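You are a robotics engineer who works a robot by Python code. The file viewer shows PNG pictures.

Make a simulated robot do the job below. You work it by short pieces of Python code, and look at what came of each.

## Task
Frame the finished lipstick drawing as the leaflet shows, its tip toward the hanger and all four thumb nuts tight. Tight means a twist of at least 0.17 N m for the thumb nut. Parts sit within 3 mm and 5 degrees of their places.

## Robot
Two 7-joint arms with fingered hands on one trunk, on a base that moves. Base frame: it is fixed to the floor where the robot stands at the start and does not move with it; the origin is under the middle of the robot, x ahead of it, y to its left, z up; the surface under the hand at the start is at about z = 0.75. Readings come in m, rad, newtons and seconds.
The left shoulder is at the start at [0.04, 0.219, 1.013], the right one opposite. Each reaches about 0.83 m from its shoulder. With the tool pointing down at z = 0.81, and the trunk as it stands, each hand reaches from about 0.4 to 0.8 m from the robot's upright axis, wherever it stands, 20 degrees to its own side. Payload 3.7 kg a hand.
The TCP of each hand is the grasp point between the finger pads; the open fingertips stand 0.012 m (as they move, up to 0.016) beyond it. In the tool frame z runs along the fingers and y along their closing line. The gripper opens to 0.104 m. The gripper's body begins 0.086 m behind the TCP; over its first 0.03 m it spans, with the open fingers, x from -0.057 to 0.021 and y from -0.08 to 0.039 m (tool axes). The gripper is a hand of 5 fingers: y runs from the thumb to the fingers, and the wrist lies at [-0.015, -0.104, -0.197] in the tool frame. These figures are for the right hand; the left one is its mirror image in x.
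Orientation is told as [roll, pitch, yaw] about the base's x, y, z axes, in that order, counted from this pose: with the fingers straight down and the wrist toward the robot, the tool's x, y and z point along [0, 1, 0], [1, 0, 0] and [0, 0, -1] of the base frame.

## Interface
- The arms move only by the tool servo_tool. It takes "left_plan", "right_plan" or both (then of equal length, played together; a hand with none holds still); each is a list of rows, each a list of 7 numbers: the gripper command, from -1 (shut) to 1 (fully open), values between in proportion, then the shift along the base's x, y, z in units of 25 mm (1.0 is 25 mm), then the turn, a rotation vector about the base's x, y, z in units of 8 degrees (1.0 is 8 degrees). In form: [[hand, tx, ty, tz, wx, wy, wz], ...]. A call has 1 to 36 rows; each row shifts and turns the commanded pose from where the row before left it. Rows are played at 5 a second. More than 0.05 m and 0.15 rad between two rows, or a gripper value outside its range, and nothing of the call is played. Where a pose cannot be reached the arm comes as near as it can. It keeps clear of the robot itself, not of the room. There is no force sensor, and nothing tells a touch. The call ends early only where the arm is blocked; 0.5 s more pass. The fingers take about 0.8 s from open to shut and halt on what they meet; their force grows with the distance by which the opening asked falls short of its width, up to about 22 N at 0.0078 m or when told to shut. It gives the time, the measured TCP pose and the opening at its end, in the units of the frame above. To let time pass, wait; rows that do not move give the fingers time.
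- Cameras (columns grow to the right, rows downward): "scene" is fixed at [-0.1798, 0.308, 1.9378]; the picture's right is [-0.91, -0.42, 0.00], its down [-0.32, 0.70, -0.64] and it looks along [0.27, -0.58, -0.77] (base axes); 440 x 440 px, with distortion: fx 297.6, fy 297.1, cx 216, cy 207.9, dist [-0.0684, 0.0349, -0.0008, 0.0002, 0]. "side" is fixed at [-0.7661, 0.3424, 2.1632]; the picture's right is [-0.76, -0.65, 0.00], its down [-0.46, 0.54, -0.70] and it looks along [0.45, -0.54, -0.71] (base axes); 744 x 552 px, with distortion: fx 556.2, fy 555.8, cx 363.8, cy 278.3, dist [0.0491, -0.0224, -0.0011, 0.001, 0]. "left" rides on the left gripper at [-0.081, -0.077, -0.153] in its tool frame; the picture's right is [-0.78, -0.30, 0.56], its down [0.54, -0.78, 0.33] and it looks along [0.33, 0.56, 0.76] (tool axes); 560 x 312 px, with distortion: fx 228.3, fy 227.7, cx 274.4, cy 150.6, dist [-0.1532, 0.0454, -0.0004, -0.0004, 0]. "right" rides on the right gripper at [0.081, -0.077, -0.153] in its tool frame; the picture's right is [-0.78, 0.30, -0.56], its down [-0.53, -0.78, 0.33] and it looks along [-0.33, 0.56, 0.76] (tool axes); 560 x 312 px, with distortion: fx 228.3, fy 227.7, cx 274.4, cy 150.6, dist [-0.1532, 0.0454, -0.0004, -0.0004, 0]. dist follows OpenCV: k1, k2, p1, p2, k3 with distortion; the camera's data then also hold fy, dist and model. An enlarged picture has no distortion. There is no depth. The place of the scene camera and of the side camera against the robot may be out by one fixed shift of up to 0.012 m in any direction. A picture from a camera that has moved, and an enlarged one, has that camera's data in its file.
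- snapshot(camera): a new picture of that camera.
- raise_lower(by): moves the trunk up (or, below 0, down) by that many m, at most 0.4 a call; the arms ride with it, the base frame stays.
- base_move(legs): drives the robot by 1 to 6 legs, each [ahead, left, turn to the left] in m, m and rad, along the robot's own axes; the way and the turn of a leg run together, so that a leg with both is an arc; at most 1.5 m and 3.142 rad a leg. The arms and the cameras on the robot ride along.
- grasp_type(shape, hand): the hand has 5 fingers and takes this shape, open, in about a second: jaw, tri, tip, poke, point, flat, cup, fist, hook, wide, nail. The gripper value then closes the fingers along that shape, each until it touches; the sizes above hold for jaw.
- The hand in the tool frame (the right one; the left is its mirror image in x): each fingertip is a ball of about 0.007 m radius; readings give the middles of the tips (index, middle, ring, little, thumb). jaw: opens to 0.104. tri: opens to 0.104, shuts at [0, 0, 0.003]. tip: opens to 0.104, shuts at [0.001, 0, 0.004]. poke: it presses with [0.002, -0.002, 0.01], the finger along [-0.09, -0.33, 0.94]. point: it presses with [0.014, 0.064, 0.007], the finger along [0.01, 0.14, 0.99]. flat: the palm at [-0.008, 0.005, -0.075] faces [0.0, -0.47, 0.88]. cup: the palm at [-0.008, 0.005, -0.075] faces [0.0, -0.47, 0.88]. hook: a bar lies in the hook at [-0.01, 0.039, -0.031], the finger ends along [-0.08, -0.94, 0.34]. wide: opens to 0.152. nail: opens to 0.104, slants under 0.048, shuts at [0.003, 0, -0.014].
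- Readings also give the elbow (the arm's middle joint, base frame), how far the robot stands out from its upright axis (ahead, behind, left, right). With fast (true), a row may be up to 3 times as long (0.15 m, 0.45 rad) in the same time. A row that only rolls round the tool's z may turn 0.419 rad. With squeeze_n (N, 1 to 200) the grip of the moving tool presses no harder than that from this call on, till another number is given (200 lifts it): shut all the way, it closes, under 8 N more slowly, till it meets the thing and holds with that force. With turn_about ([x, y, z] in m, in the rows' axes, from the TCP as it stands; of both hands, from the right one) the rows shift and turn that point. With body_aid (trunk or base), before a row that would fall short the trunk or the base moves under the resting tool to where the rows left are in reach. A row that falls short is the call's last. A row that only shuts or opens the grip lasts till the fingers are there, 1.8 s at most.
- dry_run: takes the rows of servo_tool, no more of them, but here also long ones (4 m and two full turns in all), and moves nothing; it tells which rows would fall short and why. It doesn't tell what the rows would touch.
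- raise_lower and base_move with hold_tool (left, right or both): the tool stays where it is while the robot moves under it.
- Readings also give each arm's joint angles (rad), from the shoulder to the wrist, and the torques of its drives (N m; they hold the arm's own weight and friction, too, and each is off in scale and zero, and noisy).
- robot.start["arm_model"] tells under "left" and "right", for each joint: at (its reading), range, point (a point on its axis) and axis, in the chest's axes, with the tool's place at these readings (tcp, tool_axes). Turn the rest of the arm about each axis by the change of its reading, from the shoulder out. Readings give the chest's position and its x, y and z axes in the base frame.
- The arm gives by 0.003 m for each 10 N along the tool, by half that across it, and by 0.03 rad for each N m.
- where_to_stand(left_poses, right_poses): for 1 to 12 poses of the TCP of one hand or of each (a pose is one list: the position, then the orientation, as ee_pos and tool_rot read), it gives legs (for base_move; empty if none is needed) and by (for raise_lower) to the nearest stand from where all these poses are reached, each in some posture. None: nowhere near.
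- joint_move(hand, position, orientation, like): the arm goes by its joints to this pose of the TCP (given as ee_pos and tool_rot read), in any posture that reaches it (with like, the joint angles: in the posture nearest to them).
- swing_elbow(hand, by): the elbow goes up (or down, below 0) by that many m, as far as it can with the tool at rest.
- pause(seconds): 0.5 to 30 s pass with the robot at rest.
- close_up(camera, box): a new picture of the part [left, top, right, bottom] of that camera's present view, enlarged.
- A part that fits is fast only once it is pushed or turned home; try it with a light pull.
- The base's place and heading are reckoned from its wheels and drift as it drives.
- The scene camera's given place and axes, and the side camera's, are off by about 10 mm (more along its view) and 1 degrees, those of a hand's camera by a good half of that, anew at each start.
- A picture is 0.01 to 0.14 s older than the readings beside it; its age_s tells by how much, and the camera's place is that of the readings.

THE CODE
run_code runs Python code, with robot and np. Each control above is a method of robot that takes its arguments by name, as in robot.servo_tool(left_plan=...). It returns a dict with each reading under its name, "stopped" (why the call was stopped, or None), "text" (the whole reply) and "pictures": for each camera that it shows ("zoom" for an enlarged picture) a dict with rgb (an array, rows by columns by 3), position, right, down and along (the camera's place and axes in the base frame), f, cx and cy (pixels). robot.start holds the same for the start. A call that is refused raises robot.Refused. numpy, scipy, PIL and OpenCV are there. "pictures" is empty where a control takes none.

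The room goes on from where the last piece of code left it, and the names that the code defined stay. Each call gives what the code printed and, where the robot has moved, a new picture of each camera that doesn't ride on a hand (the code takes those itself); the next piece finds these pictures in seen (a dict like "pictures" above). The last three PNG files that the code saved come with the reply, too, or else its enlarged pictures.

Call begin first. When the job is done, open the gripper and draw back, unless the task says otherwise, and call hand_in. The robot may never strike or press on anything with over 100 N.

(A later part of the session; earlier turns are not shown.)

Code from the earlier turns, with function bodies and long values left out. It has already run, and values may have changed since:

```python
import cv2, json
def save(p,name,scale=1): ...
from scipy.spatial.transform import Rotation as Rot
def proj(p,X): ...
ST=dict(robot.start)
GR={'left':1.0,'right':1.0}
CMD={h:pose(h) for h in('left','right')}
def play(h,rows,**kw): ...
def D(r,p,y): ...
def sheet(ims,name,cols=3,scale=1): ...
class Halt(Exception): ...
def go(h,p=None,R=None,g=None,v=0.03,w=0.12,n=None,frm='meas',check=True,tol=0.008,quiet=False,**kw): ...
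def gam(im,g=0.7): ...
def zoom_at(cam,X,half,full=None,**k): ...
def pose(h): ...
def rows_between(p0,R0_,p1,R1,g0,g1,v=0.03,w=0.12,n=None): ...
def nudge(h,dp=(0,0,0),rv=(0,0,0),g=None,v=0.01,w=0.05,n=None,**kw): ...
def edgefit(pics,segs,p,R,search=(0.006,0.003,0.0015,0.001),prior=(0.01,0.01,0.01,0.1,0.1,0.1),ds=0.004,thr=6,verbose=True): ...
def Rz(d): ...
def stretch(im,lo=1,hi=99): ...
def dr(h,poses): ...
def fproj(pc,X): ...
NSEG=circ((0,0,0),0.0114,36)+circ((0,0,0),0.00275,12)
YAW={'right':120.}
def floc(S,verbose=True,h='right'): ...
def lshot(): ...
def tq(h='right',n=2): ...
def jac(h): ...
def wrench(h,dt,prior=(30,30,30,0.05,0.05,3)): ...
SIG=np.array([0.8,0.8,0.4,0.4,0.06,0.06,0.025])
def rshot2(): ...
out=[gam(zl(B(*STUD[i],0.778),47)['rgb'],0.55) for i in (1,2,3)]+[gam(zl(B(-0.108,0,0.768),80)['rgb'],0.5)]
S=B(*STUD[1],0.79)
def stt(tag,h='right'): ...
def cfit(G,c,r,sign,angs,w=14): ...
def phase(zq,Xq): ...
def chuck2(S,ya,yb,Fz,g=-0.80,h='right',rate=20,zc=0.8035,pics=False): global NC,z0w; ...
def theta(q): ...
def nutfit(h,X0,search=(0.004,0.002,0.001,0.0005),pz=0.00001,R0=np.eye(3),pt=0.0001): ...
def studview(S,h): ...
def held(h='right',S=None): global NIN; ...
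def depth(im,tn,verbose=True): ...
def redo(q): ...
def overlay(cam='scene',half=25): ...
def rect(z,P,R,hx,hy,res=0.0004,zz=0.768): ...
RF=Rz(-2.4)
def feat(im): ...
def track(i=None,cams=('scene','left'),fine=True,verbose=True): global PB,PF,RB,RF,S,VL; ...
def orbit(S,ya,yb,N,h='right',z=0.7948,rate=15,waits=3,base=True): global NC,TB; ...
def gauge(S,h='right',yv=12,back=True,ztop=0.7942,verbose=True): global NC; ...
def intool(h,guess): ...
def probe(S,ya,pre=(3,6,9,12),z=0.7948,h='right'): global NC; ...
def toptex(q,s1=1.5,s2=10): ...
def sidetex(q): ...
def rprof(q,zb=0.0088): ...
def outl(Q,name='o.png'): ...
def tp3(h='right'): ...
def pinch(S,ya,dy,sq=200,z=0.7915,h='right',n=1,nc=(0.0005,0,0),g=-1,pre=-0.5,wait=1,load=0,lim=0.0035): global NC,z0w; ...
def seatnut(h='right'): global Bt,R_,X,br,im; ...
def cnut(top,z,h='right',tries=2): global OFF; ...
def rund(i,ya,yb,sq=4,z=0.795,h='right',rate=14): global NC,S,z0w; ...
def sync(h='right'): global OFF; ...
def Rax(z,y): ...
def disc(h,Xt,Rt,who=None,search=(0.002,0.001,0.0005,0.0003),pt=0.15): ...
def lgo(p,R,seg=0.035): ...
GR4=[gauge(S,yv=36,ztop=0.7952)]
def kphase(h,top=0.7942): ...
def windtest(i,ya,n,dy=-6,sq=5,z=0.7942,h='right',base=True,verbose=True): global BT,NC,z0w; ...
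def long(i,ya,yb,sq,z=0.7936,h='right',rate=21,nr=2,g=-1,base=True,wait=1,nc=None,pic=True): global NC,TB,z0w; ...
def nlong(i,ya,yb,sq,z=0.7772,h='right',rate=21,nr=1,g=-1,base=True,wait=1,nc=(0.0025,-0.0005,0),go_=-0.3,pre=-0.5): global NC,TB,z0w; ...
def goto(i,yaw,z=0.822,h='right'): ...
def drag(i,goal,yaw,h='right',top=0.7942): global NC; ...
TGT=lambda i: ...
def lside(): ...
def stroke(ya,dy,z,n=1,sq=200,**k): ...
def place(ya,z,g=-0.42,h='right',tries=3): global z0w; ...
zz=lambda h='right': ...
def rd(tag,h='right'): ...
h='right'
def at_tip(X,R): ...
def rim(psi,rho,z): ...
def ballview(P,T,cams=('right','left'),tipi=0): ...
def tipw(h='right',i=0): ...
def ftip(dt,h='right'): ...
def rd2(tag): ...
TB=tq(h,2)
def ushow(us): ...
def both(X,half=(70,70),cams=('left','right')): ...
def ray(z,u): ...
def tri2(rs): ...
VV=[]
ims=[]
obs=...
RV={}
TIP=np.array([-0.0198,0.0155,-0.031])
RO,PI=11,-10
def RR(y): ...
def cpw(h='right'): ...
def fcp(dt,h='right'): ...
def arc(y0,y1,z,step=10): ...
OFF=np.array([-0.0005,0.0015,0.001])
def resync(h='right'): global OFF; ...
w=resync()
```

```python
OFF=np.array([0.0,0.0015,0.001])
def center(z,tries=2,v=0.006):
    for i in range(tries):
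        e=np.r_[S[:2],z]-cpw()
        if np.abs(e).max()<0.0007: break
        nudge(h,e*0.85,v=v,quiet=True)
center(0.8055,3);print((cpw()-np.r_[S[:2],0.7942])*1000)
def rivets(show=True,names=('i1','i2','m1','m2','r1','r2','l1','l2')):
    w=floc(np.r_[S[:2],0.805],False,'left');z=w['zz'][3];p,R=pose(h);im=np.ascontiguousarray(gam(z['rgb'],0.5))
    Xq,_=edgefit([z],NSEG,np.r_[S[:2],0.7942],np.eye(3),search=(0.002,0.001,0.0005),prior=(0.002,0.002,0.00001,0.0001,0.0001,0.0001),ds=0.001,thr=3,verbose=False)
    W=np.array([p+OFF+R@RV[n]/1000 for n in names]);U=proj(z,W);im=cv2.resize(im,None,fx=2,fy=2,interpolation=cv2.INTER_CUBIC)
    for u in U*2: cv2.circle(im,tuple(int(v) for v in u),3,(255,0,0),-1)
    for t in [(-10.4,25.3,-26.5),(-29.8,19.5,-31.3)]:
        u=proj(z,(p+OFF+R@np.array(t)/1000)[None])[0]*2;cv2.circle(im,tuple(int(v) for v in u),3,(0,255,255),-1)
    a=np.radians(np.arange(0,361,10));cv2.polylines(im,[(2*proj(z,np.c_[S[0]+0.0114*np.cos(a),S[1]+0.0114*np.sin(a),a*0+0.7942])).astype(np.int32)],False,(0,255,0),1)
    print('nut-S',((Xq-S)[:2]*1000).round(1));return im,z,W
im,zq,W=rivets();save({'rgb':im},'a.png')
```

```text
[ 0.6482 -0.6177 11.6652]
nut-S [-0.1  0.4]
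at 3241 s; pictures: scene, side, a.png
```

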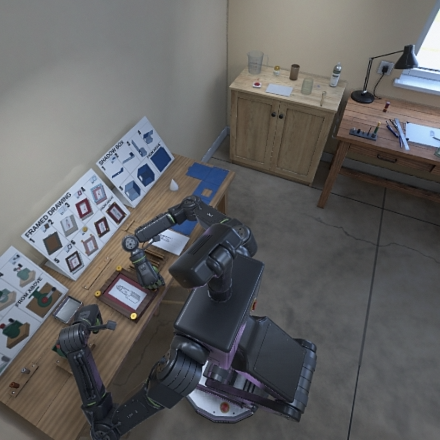

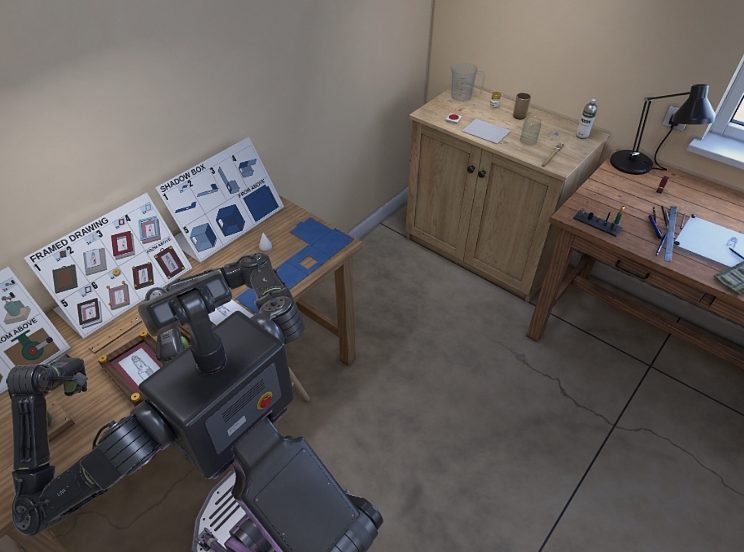

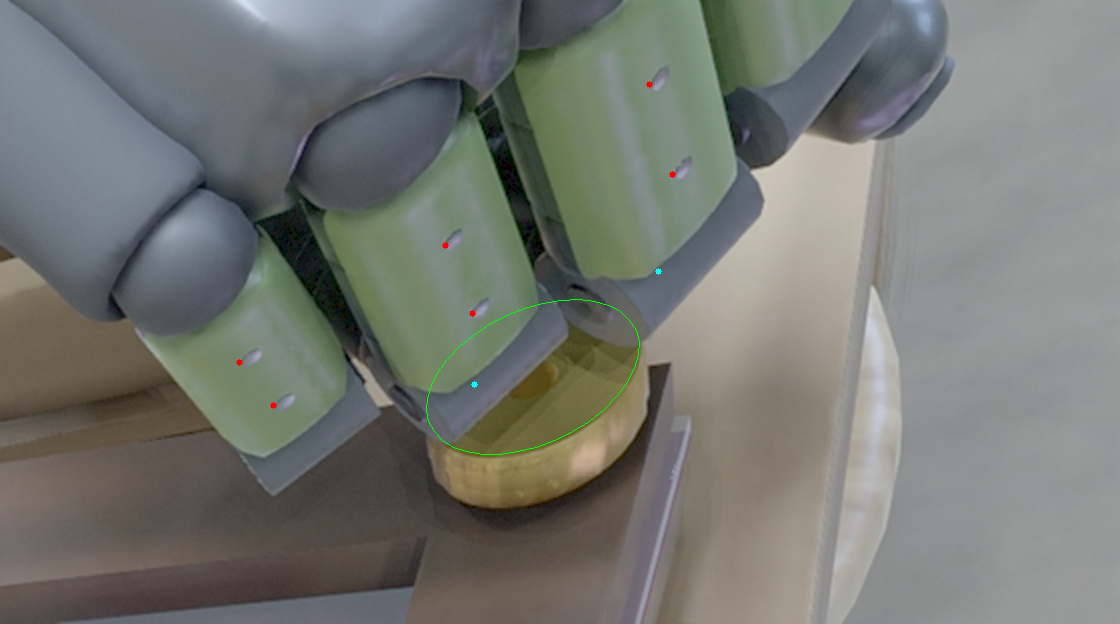

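```python
OFF=OFF+np.array([-0.001,-0.0003,0.0005]);center(0.8055,3)
def axes():
    y=np.radians(YAW[h]);et=np.array([np.cos(y),np.sin(y),0]);return et,np.array([-et[1],et[0],0])
LOG=[]
def rd3(tag):
    et,er=axes();F=fcp(np.array(ST[h+'_joint torques'])-TB);N0=np.r_[S[:2],0.7942];X=cpw()-N0;c=CMD[h][0]+OFF+CMD[h][1]@TIP-N0;rv=np.degrees(Rot.from_matrix(pose(h)[1]@CMD[h][1].T).as_rotvec())
    print('%-6s y%.0f cmd t%.1f r%.1f z%.1f | cp t%.1f r%.1f z%.1f | rot t%.1f r%.1f z%.1f | Ft %.1f Fr %.1f Fz %.1f'%(tag,YAW[h],c@et*1e3,c@er*1e3,c[2]*1e3,X@et*1e3,X@er*1e3,X[2]*1e3,rv@et,rv@er,rv[2],F@et,F@er,F[2]));LOG.append((YAW[h],c,X,rv,F));return F
nudge(h,(0,0,-0.001),v=0.004,quiet=True);TB=tq(h,3);F=rd3('free');ims=[lshot()]
for k in range(16):
    et,er=axes();lat=-np.clip(F[:2]*0.00025,-0.001,0.001)*(F[2]<-4)
    nudge(h,np.r_[lat,-0.002]-et*0.0008*(F[2]<-2),v=0.004,quiet=True,tol=0.04);F=rd3('dn%d'%k)
    if k in(3,6,9): ims.append(lshot())
    if F[2]<-24 or np.linalg.norm((cpw()-S)[:2])>0.005: break
ims.append(lshot());print((np.array(ST['right_fingertips'])*1000).round(1).tolist(),ST['right_joint torques'])
sheet(ims,'a.png',cols=2)
```

```text
free   y140 cmd t2.1 r-0.2 z8.5 | cp t0.2 r0.3 z9.9 | rot t0.1 r0.4 z-0.8 | Ft -0.3 Fr 0.2 Fz 0.1
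dn0    y140 cmd t2.1 r-0.2 z6.5 | cp t-1.3 r0.4 z8.2 | rot t0.1 r0.4 z-0.8 | Ft -0.1 Fr 0.3 Fz 0.0
dn1    y140 cmd t2.1 r-0.2 z4.5 | cp t-0.3 r0.6 z6.9 | rot t0.1 r0.3 z-0.8 | Ft 0.1 Fr -0.1 Fz -0.5
dn2    y140 cmd t2.1 r-0.2 z2.5 | cp t0.2 r1.5 z6.1 | rot t-0.1 r0.2 z-0.9 | Ft 0.1 Fr -1.6 Fz -3.8
dn3    y140 cmd t1.3 r-0.2 z0.5 | cp t-0.2 r1.8 z6.0 | rot t-0.2 r0.1 z-0.8 | Ft -1.8 Fr -2.3 Fz -6.7
dn4    y140 cmd t0.9 r0.4 z-1.5 | cp t-2.0 r1.1 z6.9 | rot t-0.5 r-0.0 z-0.7 | Ft -3.2 Fr -1.5 Fz -10.1
dn5    y140 cmd t0.9 r0.8 z-3.5 | cp t-0.2 r0.0 z6.3 | rot t-0.6 r-0.2 z-0.8 | Ft -2.3 Fr -1.6 Fz -14.3
dn6    y140 cmd t0.7 r1.2 z-5.5 | cp t0.1 r0.3 z6.4 | rot t-0.8 r-0.3 z-0.5 | Ft -3.4 Fr -2.6 Fz -18.5
dn7    y140 cmd t0.7 r1.8 z-7.5 | cp t0.1 r0.3 z6.2 | rot t-0.9 r-0.4 z-0.6 | Ft -4.1 Fr -1.0 Fz -22.7
dn8    y140 cmd t0.9 r2.0 z-9.5 | cp t0.0 r0.7 z6.4 | rot t-1.4 r-0.5 z-0.8 | Ft -3.7 Fr -2.3 Fz -28.9
[[5.3, -4.6, -58.6], [-8.2, -6.1, -58.3], [-23.7, -10.1, -62.8], [-36.6, -10.0, -67.1], [19.5, 17.7, -19.1]] [5.35, 2.22, -1.0, -1.45, -3.83, 0.52, -0.32]
at 3248 s; pictures: scene, side, a.png
```

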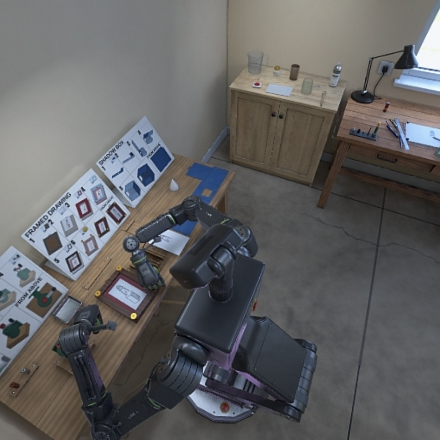

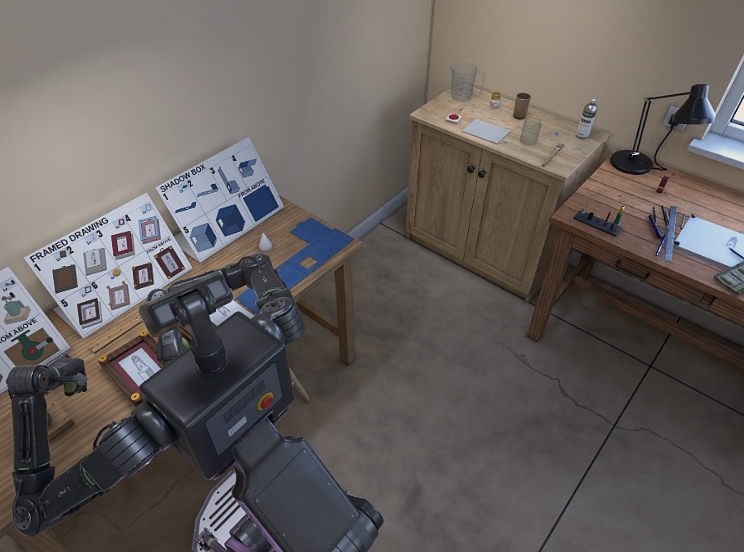

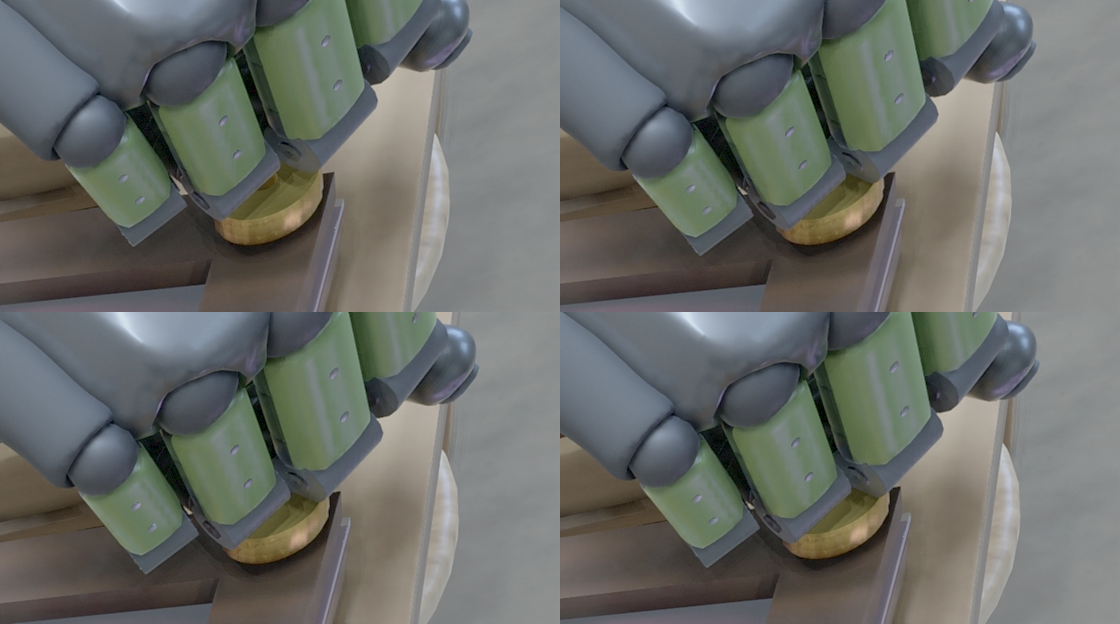

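```python
def twist(dy,step=5.,ctr=None,**kw):
    p,R=CMD[h];c=(np.r_[S[:2],0]-OFF*[1,1,0]) if ctr is None else ctr;n=int(np.ceil(abs(dy)/step));rows=[];p0,R0=p,R
    for i in range(1,n+1):
        Q=Rz(dy*i/n);p1=c+Q@(p0-c);R1=Q@R0;rows+=rows_between(p,R,p1,R1,GR[h],GR[h],n=1);p,R=p1,R1
    r=play(h,rows,**kw);CMD[h]=(p,R);YAW[h]+=dy
    if r.get('stopped'): CMD[h]=pose(h);raise Halt(r['text'][:400])
et,er=axes();nudge(h,et*0.001,v=0.004,quiet=True,tol=0.04);ims=[]
TB0=TB.copy()
for k in range(4):
    twist(-15);F=rd3('tw%d'%k);ims.append(lshot())
    X=cpw()-np.r_[S[:2],0.7942]
    if np.linalg.norm(X[:2])>0.004 or X[2]<0.003: break
TL=np.array(ST['right_joint torques'])
nudge(h,(0,0,0.022),v=0.006,quiet=True,tol=0.04);TB=tq(h,2);print('end force',fcp(TL-TB).round(1),wrench(h,TL-TB)[0].round(2));ims.append(lshot());track(3)
sheet(ims,'a.png',cols=2)
```

```text
tw0    y125 cmd t1.9 r2.0 z-9.5 | cp t-1.7 r2.9 z4.3 | rot t-1.5 r-0.9 z-0.8 | Ft 3.3 Fr -6.9 Fz -28.3
tw1    y110 cmd t1.9 r2.0 z-9.5 | cp t-3.3 r2.4 z5.7 | rot t-1.4 r-1.2 z-1.1 | Ft 10.5 Fr -9.5 Fz -30.1
end force [  4.6  10.9 -28.6] [  0.68   5.78 -27.95  -0.03  -0.02  -0.79]
  track scene 0.89 frame [0.381  0.0232] -4.50 moved [-0.   0.1] fine-coarse [ 1.1 -0.4]
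at 3253 s; pictures: scene, side, a.png
```

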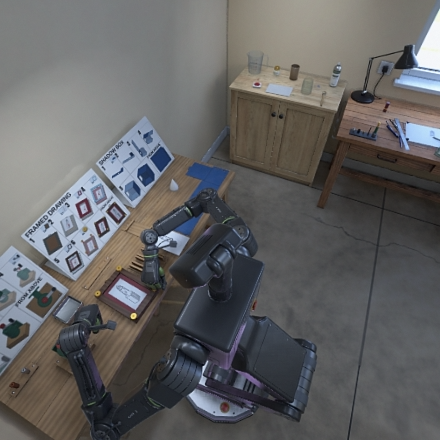

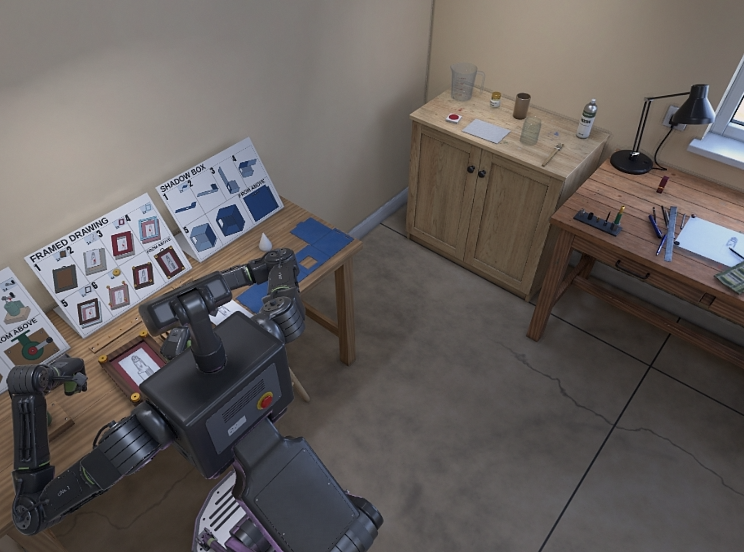

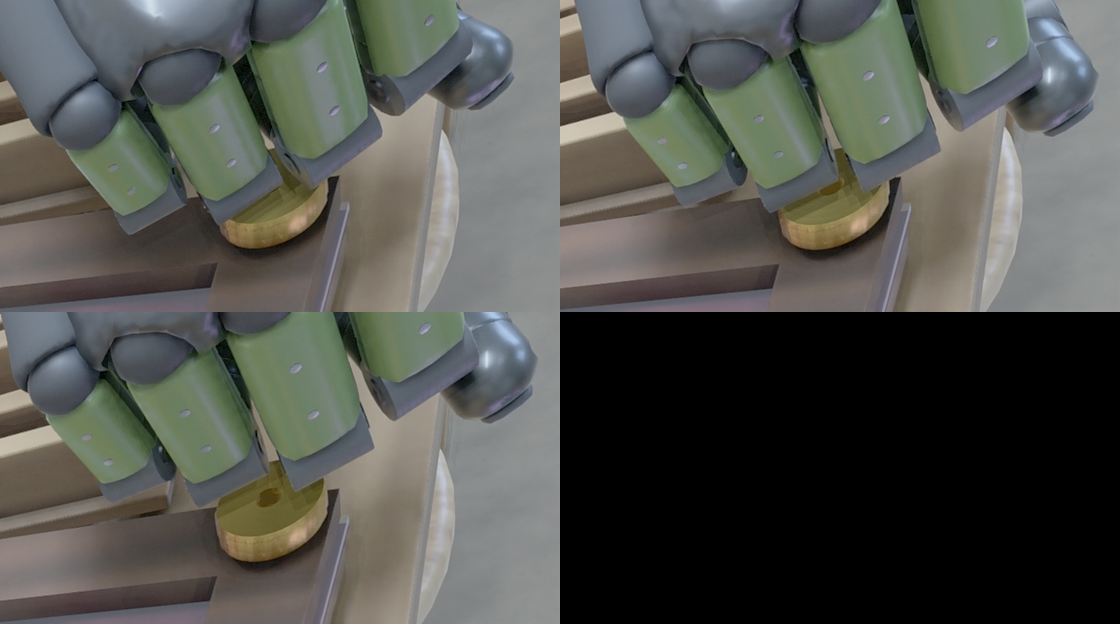

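```python
def gauge2(yv=36,h='right',ztop=0.7942,move=True,verbose=True):
    if move:
        Rr=D(0,0,yv);p1=np.r_[S[:2],0.818]-Rr@np.array([0.035,-0.042,0])-OFF;p0,R0=CMD[h]
        if p0[2]<0.816: go(h,np.r_[p0[:2],0.818],R0,frm='cmd',v=0.02,quiet=True,tol=0.02)
        go(h,p1,Rr,frm='cmd',quiet=True,v=0.04,w=0.14);YAW[h]=yv
    w=floc(np.r_[S[:2],0.794],False,h);zq=w['zz'][3];Xq,_=edgefit([zq],NSEG,np.r_[S[:2],ztop],np.eye(3),search=(0.003,0.002,0.001,0.0005,0.0004),prior=(0.003,0.003,0.00001,0.0001,0.0001,0.0001),ds=0.001,thr=3,verbose=False)
    o=np.array(zq['position']);d=(Xq-o)[:2];L=np.linalg.norm(d);d/=L;tan=(o[2]-Xq[2])/L
    a,b=np.meshgrid(np.arange(-4,4,0.025),np.arange(-4,4,0.025));G=Xq+np.r_[-d,0]*b[...,None]/1000+np.r_[d[1],-d[0],0]*a[...,None]/1000
    uv=fproj(zq,G).astype(np.float32);im=stretch(cv2.remap(np.asarray(zq['rgb']),uv[...,0],uv[...,1],cv2.INTER_CUBIC))
    try: dd=depth(im,tan,False)
    except Exception: dd=np.nan
    ph,amp,st=phase(zq,Xq);ph=(ph-np.degrees(np.arctan2(RF[1,0],RF[0,0])))%18
    if verbose: print('  depth %.3f phase %.1f (amp %.3f) nut-S'%(dd,ph,amp),((Xq-S)[:2]*1000).round(1))
    return dict(d=dd,ph=ph,im=im,st=st,zq=zq,X=Xq)
S[:2]=GR4[-1]['X'][:2]
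q=gauge2();GR4.append(q)
outl(GR4[-5:]);sheet([g['im'] for g in GR4[-4:]],'b.png',cols=4);sheet([gam(g['zq']['rgb'],0.6) for g in GR4[-4:]],'a.png',cols=2)
```

```text
  depth 3.847 phase 14.0 (amp 0.114) nut-S [0.  0.3]
at 3256 s; pictures: scene, side, o.png, b.png, a.png
```

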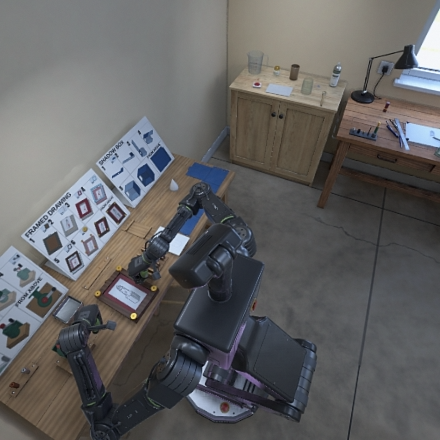

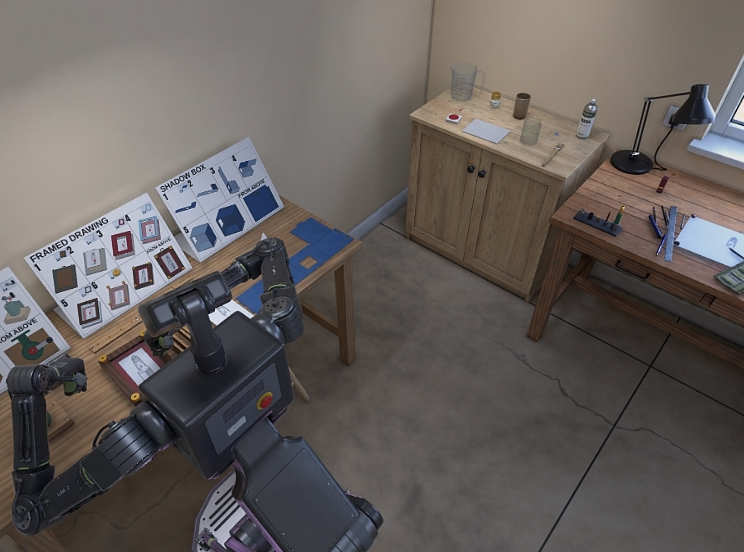

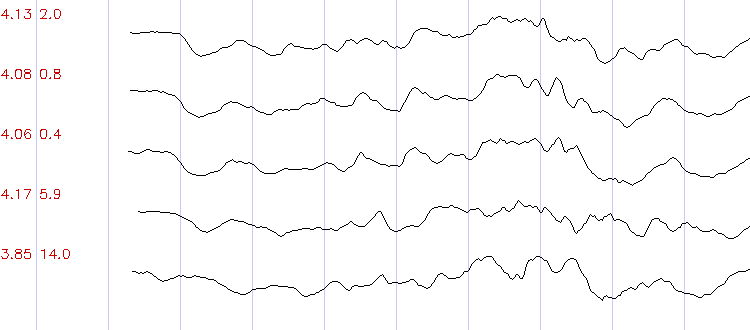

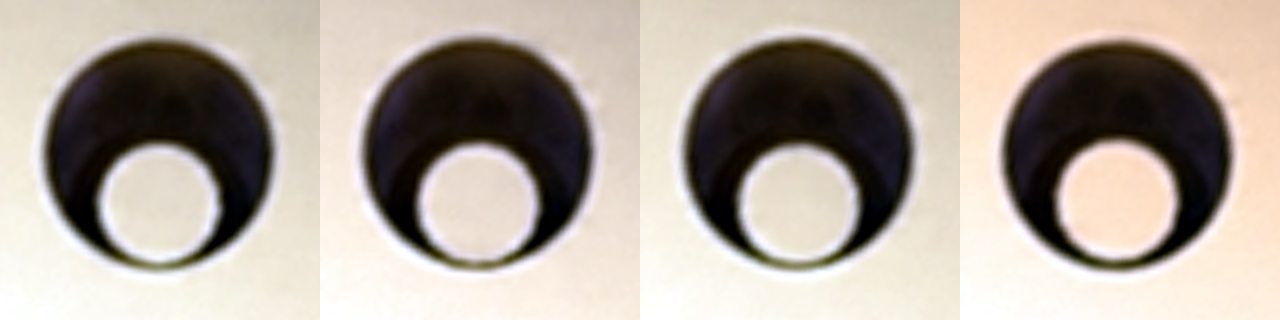

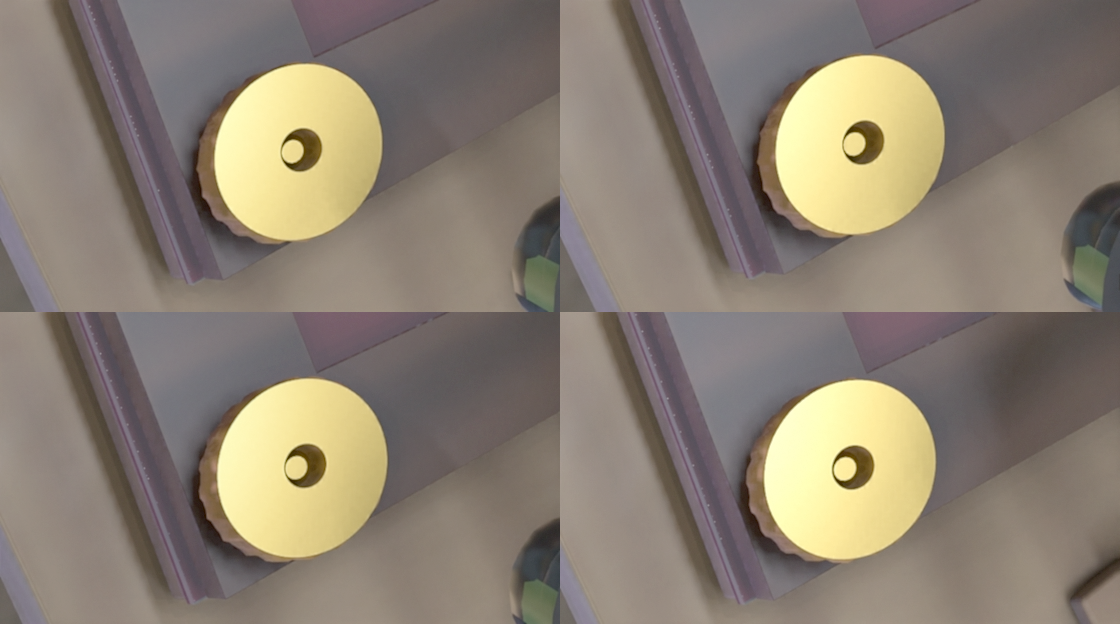

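```python
P,T=VV[2]['right_tool'];a,d=ray(VV[2]['left'],np.array([531,379])/2);a=T.T@(a-P)*1000;d=T.T@d
for x in(-17,-18,-19): print((a+d*(x-a[0])/d[0]).round(1))
a,d=ray(VV[2]['left'],np.array([402,449])/2);a=T.T@(a-P)*1000;d=T.T@d
for x in(-36,-37,-38): print('ring',(a+d*(x-a[0])/d[0]).round(1))
TIP=np.array([-0.0105,0.0245,-0.027]);RO,PI=-2,8
def kvis(names=('i1','i2','m1','m2','r1','r2'),draw=True,cam='left'):
    # returns nut centre, offset of the hand (xy) against the reading, picture
    w=floc(np.r_[S[:2],0.808],False,cam);z=w['zz'][3];p,R=pose(h);rgb=np.asarray(z['rgb']).astype(np.float32)
    Xq,_=edgefit([z],NSEG,np.r_[S[:2],0.7942],np.eye(3),search=(0.002,0.001,0.0005),prior=(0.002,0.002,0.00001,0.0001,0.0001,0.0001),ds=0.001,thr=3,verbose=False)
    g=(2*rgb[...,1]-rgb[...,0]-rgb[...,2])/(rgb.sum(-1)+20);g=cv2.GaussianBlur(g,(0,0),1.2)
    ker=np.zeros((25,25),np.float32);yy,xx=np.mgrid[-12:13,-12:13];rr=np.hypot(xx,yy);ringm=((rr>7.5)&(rr<11)).astype(np.uint8)
    sc=cv2.erode(cv2.GaussianBlur(g,(0,0),1.5),ringm)-cv2.GaussianBlur(g,(0,0),2)
    es=[];us=[]
    for n in names:
        W=p+OFF+R@RV[n]/1000;u=proj(z,W[None])[0];x0,y0=int(u[0]),int(u[1]);k=22
        if x0<12 or y0<8 or x0>sc.shape[1]-12 or y0>sc.shape[0]-12: continue
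        ya,xa=max(0,y0-k),max(0,x0-k);sub=sc[ya:y0+k,xa:x0+k]
        if sub.max()<0.025: continue
        m=np.clip(sub-0.5*sub.max(),0,None);j=np.unravel_index(sub.argmax(),sub.shape);Y,X=np.mgrid[:sub.shape[0],:sub.shape[1]];m=m*(np.hypot(Y-j[0],X-j[1])<7)
        uu=np.array([(m*X).sum()/m.sum()+xa,(m*Y).sum()/m.sum()+ya]);o,dd=ray(z,uu);Wd=o+dd*(W[2]-o[2])/dd[2];es.append((Wd-W)[:2]);us.append(uu)
    e=np.median(es,0) if es else None
    im=np.ascontiguousarray(gam(z['rgb'],0.5))
    for u in us: cv2.circle(im,(int(u[0]),int(u[1])),8,(255,0,0),1)
    a=np.radians(np.arange(0,361,10));cv2.polylines(im,[(proj(z,np.c_[Xq[0]+0.0114*np.cos(a),Xq[1]+0.0114*np.sin(a),a*0+0.7942])).astype(np.int32)],False,(0,255,0),1)
    cam0=np.array(w['full']['position'])
    return dict(X=Xq,e=e,es=np.array(es),im=im,cam=cam0,z=z)
psi=80
def onrim(t,r,z):
    et,er=axes();return np.r_[S[:2],0.7942]+et*t+er*r+[0,0,z]
YAW[h]=psi;S[:2]=q['X'][:2]
go(h,onrim(-0.003,0.0095,0.035)-OFF-RR(psi)@TIP,RR(psi),frm='cmd',v=0.03,w=0.12,quiet=True)
go(h,onrim(-0.003,0.0095,0.014)-OFF-RR(psi)@TIP,RR(psi),frm='cmd',v=0.01,quiet=True)
k=kvis();print((k['es']*1000).round(1),(k['X']-S)[:2]*1000);save({'rgb':k['im']},'a.png',2)
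```

```text
[-17.   19.1 -27.1]
[-18.   20.4 -28.6]
[-19.   21.7 -30.1]
ring [-36.   14.7 -35. ]
ring [-37.   16.2 -36.7]
ring [-38.   17.8 -38.4]
[[-0.5 -0.3]
 [-0.7  0.9]
 [ 0.2  0.7]
 [ 0.3  0.7]
 [-0.1  0.8]
 [ 4.4 -8.1]] [-0.0603  0.1725]
at 3259 s; pictures: scene, side, a.png
```

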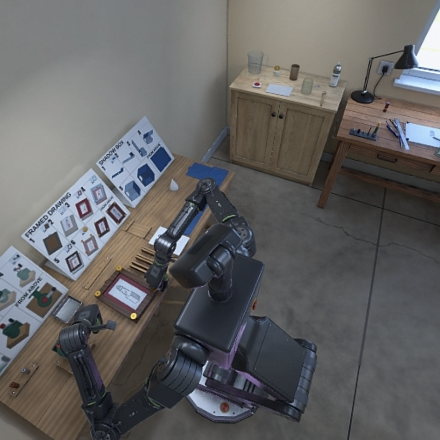

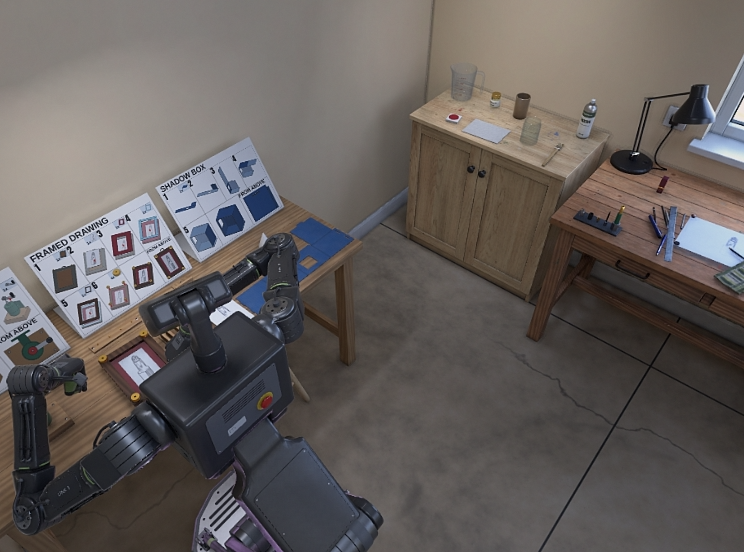

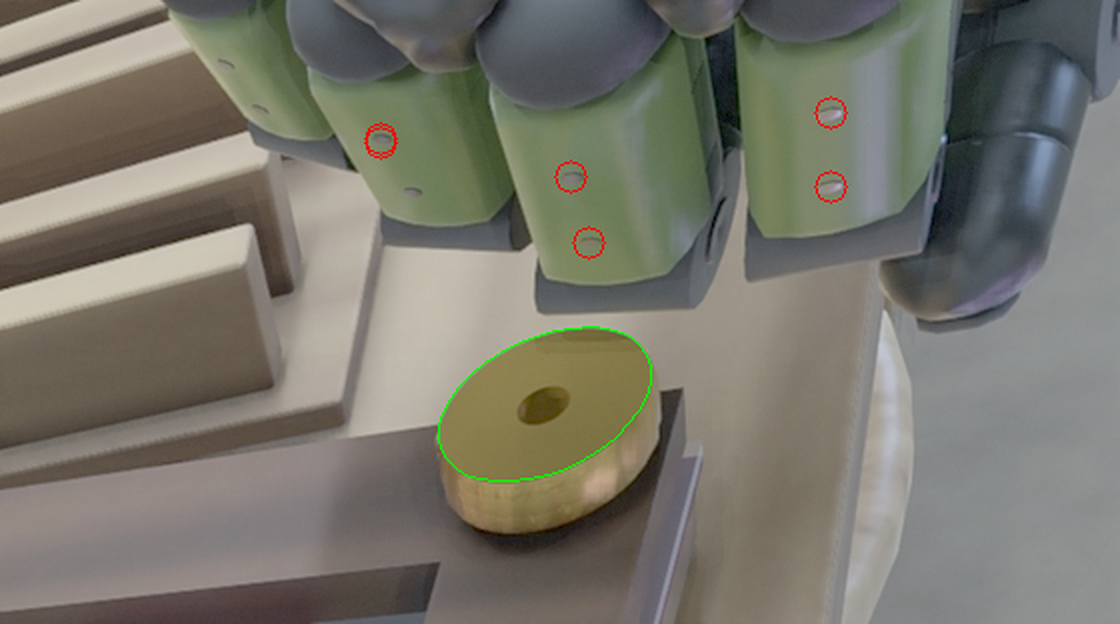

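```python
TIP=np.array([-0.0105,0.023,-0.0275])
def kstate(tag=None,vis=True):
    global OFF
    et,er=axes();F=fcp(np.array(ST[h+'_joint torques'])-TB) if TB is not None else np.zeros(3);k=kvis();e=k['e'] if k['e'] is not None else np.zeros(2)
    X=cpw()+np.r_[e,0]-np.r_[k['X'][:2],0.7942];c=CMD[h][0]+OFF+CMD[h][1]@TIP-np.r_[S[:2],0.7942];Tq=X[1]*F[0]-X[0]*F[1];b=(CAM0-k['cam'])*1000 if CAM0 is not None else np.zeros(3)
    k.update(F=F,K=X,T=Tq,b=b,t=X@et,r=X@er,ang=np.degrees(np.arctan2(X@et,X@er)))
    if tag: print('%-5s cmd t%5.1f r%5.1f z%5.1f | k t%5.1f r%5.1f z%4.1f (n%d) a%4.0f | Ft %5.1f Fr %5.1f Fz %5.1f | T %.3f | board %s'%(tag,c@et*1e3,c@er*1e3,c[2]*1e3,X@et*1e3,X@er*1e3,X[2]*1e3,len(k['es']),k['ang'],F@et,F@er,F[2],Tq,b[:2].round(1)))
    return k
def kplace(t,r,z,tries=4):
    global OFF
    for i in range(tries):
        k=kstate();et,er=axes();e=et*t+er*r+[0,0,z]-k['K']
        if np.abs(e[:2]).max()<0.0005 and abs(e[2])<0.0012: break
        nudge(h,e*0.8,v=0.004,quiet=True)
    return k
TB=None;CAM0=None;k=kplace(-0.003,0.0095,0.011);CAM0=k['cam']
nudge(h,(0,0,-0.001),v=0.004,quiet=True);TB=tq(h,3);k=kstate('free');ims=[k['im']]
for i in range(10):
    F=k['F'];et,er=axes();lat=-er*np.clip((F@er)*0.0002,-0.001,0.001)*(F[2]<-4)
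    nudge(h,lat+[0,0,-0.003],v=0.004,quiet=True,tol=0.04);k=kstate('dn%d'%i)
    if k['F'][2]<-31 or k['K'][2]<0.003: break
ims.append(k['im']);print(ST['right_joint torques'])
sheet(ims,'a.png',cols=2)
```

```text
free  cmd t -0.4 r  9.3 z  8.4 | k t -5.1 r  8.9 z 8.1 (n6) a -30 | Ft  -0.2 Fr  -0.0 Fz   0.1 | T -0.002 | board [-0.  0.]
dn0   cmd t -0.4 r  9.3 z  5.4 | k t -5.1 r  9.1 z 5.1 (n5) a -29 | Ft   0.3 Fr  -0.2 Fz  -0.9 | T 0.002 | board [-0.  0.]
dn1   cmd t -0.4 r  9.3 z  2.4 | k t -3.2 r  9.7 z 5.4 (n5) a -18 | Ft   0.4 Fr   0.8 Fz  -2.7 | T 0.006 | board [-0.   0.1]
dn2   cmd t -0.4 r  9.3 z -0.6 | k t -2.2 r  9.4 z 5.2 (n5) a -13 | Ft  -1.4 Fr   0.1 Fz  -7.4 | T -0.013 | board [ 0.2 -0. ]
dn3   cmd t -0.4 r  9.3 z -3.6 | k t -1.7 r  9.8 z 5.2 (n6) a -10 | Ft  -0.7 Fr  -0.4 Fz -13.6 | T -0.008 | board [ 0.6 -0.1]
dn4   cmd t -0.4 r  9.4 z -6.6 | k t -1.5 r  9.6 z 5.1 (n6) a  -9 | Ft   1.9 Fr   0.4 Fz -19.1 | T 0.019 | board [1.  0.5]
dn5   cmd t -0.4 r  9.3 z -9.6 | k t -1.4 r  9.5 z 5.1 (n6) a  -8 | Ft   3.7 Fr  -1.0 Fz -24.8 | T 0.033 | board [1.4 0.4]
dn6   cmd t -0.4 r  9.5 z-12.6 | k t -1.2 r  9.7 z 5.0 (n6) a  -7 | Ft   3.3 Fr   0.1 Fz -29.3 | T 0.032 | board [2.  0.4]
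dn7   cmd t -0.4 r  9.5 z-15.6 | k t -1.6 r  9.7 z 5.0 (n6) a  -9 | Ft   7.1 Fr  -1.3 Fz -36.5 | T 0.067 | board [2.9 0.9]
[-1.03, 0.35, -4.93, -1.98, 0.35, -2.16, -0.28]
at 3268 s; pictures: scene, side, a.png
```

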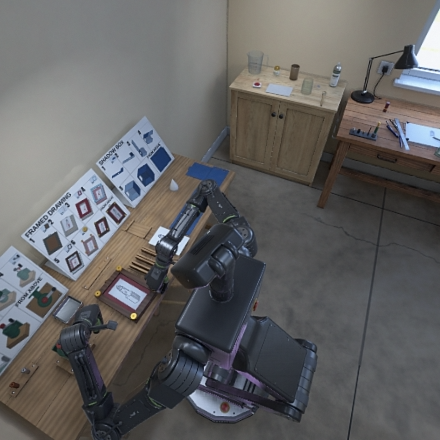

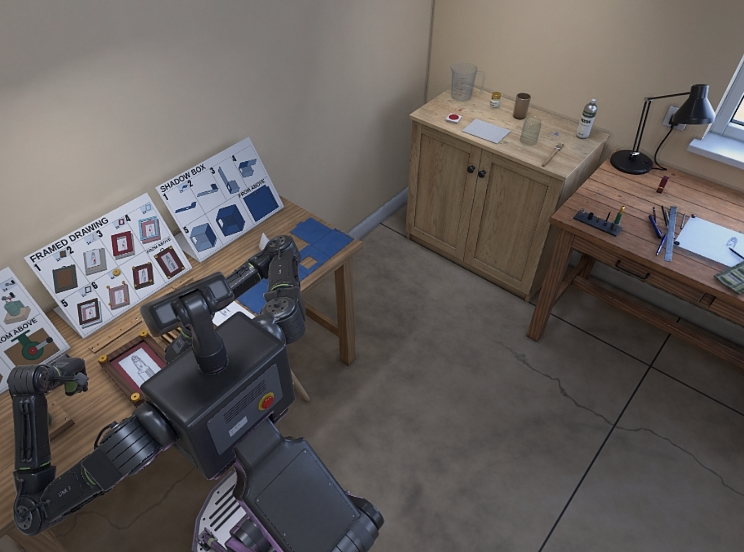

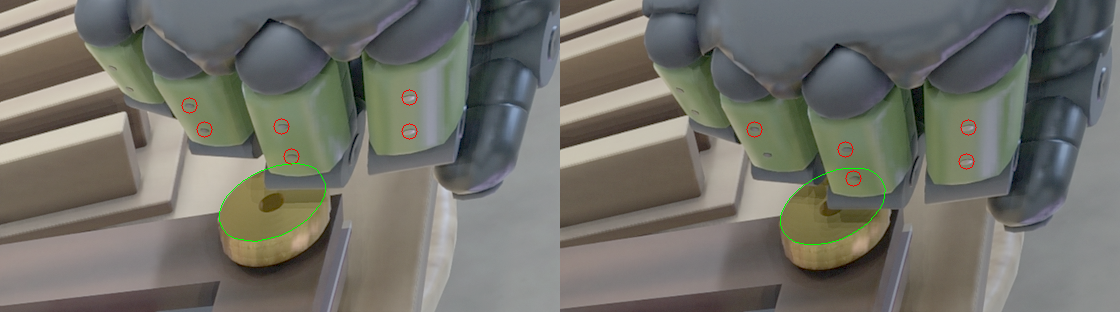

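```python
ims=[]
def kpush(k,n=10,step=0.0012,amax=32,Tmax=0.27,Nz=37,bmax=9):
    out=[];b0=k['b'].copy()
    for i in range(n):
        K=k['K'];rad=np.r_[K[:2],0]/np.linalg.norm(K[:2]);tan=np.array([rad[1],-rad[0],0]);F=k['F']
        d=tan*step-rad*np.clip((F@rad)*0.0002+0.3*(np.linalg.norm(K[:2])-0.0098),-0.001,0.001)+[0,0,np.clip((-F[2]-Nz)*0.0003,-0.0015,0.0015)]
        nudge(h,d,v=0.004,quiet=True,tol=0.05);k=kstate('p%d'%i);out.append(k)
        if k['ang']>amax or k['T']>Tmax or np.linalg.norm(k['K'][:2])>0.0122 or k['K'][2]<0.003 or np.linalg.norm((k['b']-b0)[:2])>bmax: break
    return k,out
k,out=kpush(k,n=8,bmax=6);print(ST['right_joint torques'])
sheet([o['im'] for o in out],'a.png',cols=2)
```

```text
Traceback (most recent call last):
  File "code345", line 10, in <module>
    k,out=kpush(k,n=8,bmax=6);print(ST['right_joint torques'])
          ~~~~~^^^^^^^^^^^^^^
  File "code345", line 7, in kpush
    nudge(h,d,v=0.004,quiet=True,tol=0.05);k=kstate('p%d'%i);out.append(k)
    ~~~~~^^^^^^^^^^^^^^^^^^^^^^^^^^^^^^^^^
  File "code29", line 3, in nudge
    p0,R0_=CMD[h];return go(h,p0+np.array(dp,float),Rot.from_rotvec(np.radians(rv)).as_matrix()@R0_,g=g,v=v,w=w,n=n,frm='cmd',**kw)
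                         ~~^^^^^^^^^^^^^^^^^^^^^^^^^^^^^^^^^^^^^^^^^^^^^^^^^^^^^^^^^^^^^^^^^^^^^^^^^^^^^^^^^^^^^^^^^^^^^^^^^^^^^^^^
  File "code17", line 16, in go
    if np.linalg.norm(e)>tol or np.linalg.norm(er)>3: raise Halt('short: '+r['text'][:300])
                                                      ^^^^^^^^^^^^^^^^^^^^^^^^^^^^^^^^^^^^^
Halt: short: time_s: 3268.0
left_ee_pos: [0.3493, 0.1825, 0.8851]
left_tool_rot: [0.008, -0.003, -0.878]
left_opening: 0.0
left_shape: poke
left_fingertips: [[-0.0022, -0.0013, 0.0033], [0.009, -0.0037, -0.0468], [0.0248, -0.0068, -0.0555], [0.0372, -0.009, -0.062], [-0.0062, -0.0026, -0.0408]]
left_joint angles
at 3268 s; pictures: scene, side
```

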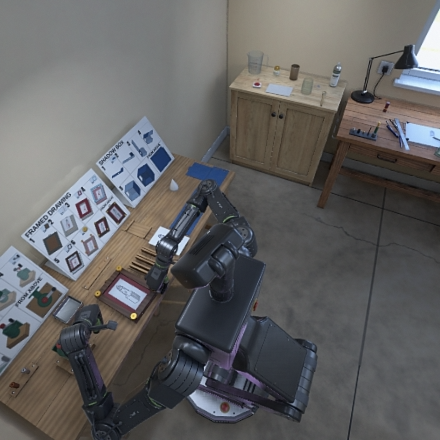

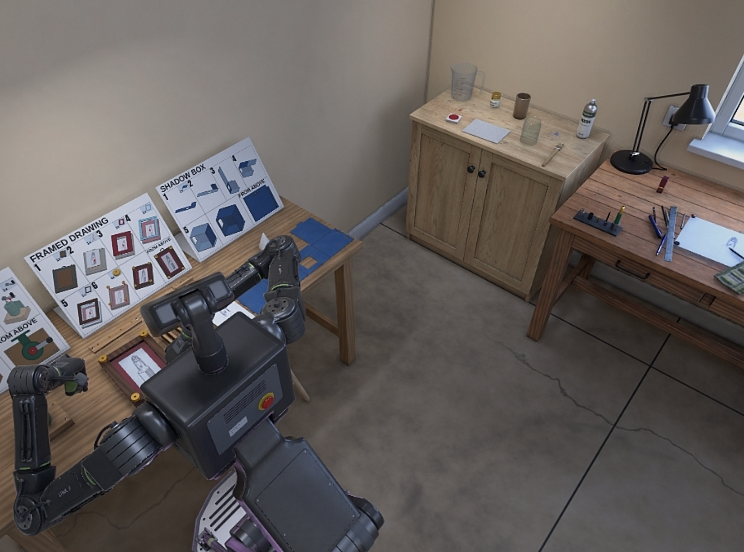

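```python
def knudge(d,v=0.004):
    p,R=CMD[h];d=np.array(d,float);n=max(1,int(np.ceil(np.linalg.norm(d)/v)));r=play(h,[[GR[h],*(d/n/0.025),0,0,0]]*n)
    CMD[h]=(p+d,R)
    if r.get('stopped'): CMD[h]=pose(h);raise Halt(r['stopped'])
def kpush(k,n=10,step=0.0012,amax=32,Tmax=0.27,Nz=37,bmax=9):
    out=[];b0=k['b'].copy()
    for i in range(n):
        K=k['K'];rad=np.r_[K[:2],0]/np.linalg.norm(K[:2]);tan=np.array([rad[1],-rad[0],0]);F=k['F']
        d=tan*step-rad*np.clip((F@rad)*0.0002+0.3*(np.linalg.norm(K[:2])-0.0098),-0.001,0.001)+[0,0,np.clip((-F[2]-Nz)*0.0003,-0.0015,0.0015)]
        knudge(d);k=kstate('p%d'%i);out.append(k)
        if k['ang']>amax or k['T']>Tmax or np.linalg.norm(k['K'][:2])>0.0122 or k['K'][2]<0.003 or np.linalg.norm((k['b']-b0)[:2])>bmax: break
    return k,out
k=kstate('now');k,out=kpush(k,n=8,bmax=6);print(ST['right_joint torques'])
sheet([o['im'] for o in out],'a.png',cols=2)
```

```text
now   cmd t  0.7 r 10.2 z-15.7 | k t -1.0 r 10.0 z 5.6 (n6) a  -5 | Ft   7.8 Fr   2.0 Fz -38.1 | T 0.080 | board [2.8 1. ]
p0    cmd t  1.9 r 10.0 z-15.4 | k t -0.9 r  9.8 z 5.6 (n6) a  -5 | Ft  11.2 Fr   0.2 Fz -37.4 | T 0.110 | board [2.8 1.6]
p1    cmd t  3.1 r 10.2 z-15.3 | k t -0.9 r  9.8 z 5.6 (n6) a  -5 | Ft  14.7 Fr  -0.8 Fz -38.3 | T 0.143 | board [3.  2.3]
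p2    cmd t  4.3 r 10.7 z-14.9 | k t -1.0 r 10.0 z 5.6 (n6) a  -6 | Ft  16.9 Fr  -1.0 Fz -38.7 | T 0.167 | board [3.1 2.8]
p3    cmd t  5.4 r 11.3 z-14.4 | k t -0.9 r 10.3 z 5.7 (n6) a  -5 | Ft  18.0 Fr   2.0 Fz -35.9 | T 0.186 | board [3.3 2.5]
p4    cmd t  6.6 r 11.2 z-14.7 | k t -1.3 r  9.8 z 5.1 (n6) a  -8 | Ft  22.2 Fr   0.6 Fz -38.7 | T 0.218 | board [2.8 2.8]
p5    cmd t  7.8 r 11.8 z-14.2 | k t  1.0 r 10.0 z 4.8 (n6) a   6 | Ft  21.4 Fr   2.4 Fz -38.0 | T 0.212 | board [3.  2.7]
p6    cmd t  8.9 r 10.7 z-13.9 | k t  1.7 r  9.8 z 4.8 (n6) a  10 | Ft  20.8 Fr   1.7 Fz -37.2 | T 0.201 | board [3.2 2.7]
p7    cmd t  9.9 r  9.5 z-13.8 | k t  2.7 r 10.2 z 5.5 (n6) a  15 | Ft  20.7 Fr  -2.9 Fz -37.6 | T 0.219 | board [3.7 2.8]
[0.17, -3.74, -2.63, -2.33, -0.11, 0.03, -0.16]
at 3272 s; pictures: scene, side, a.png
```

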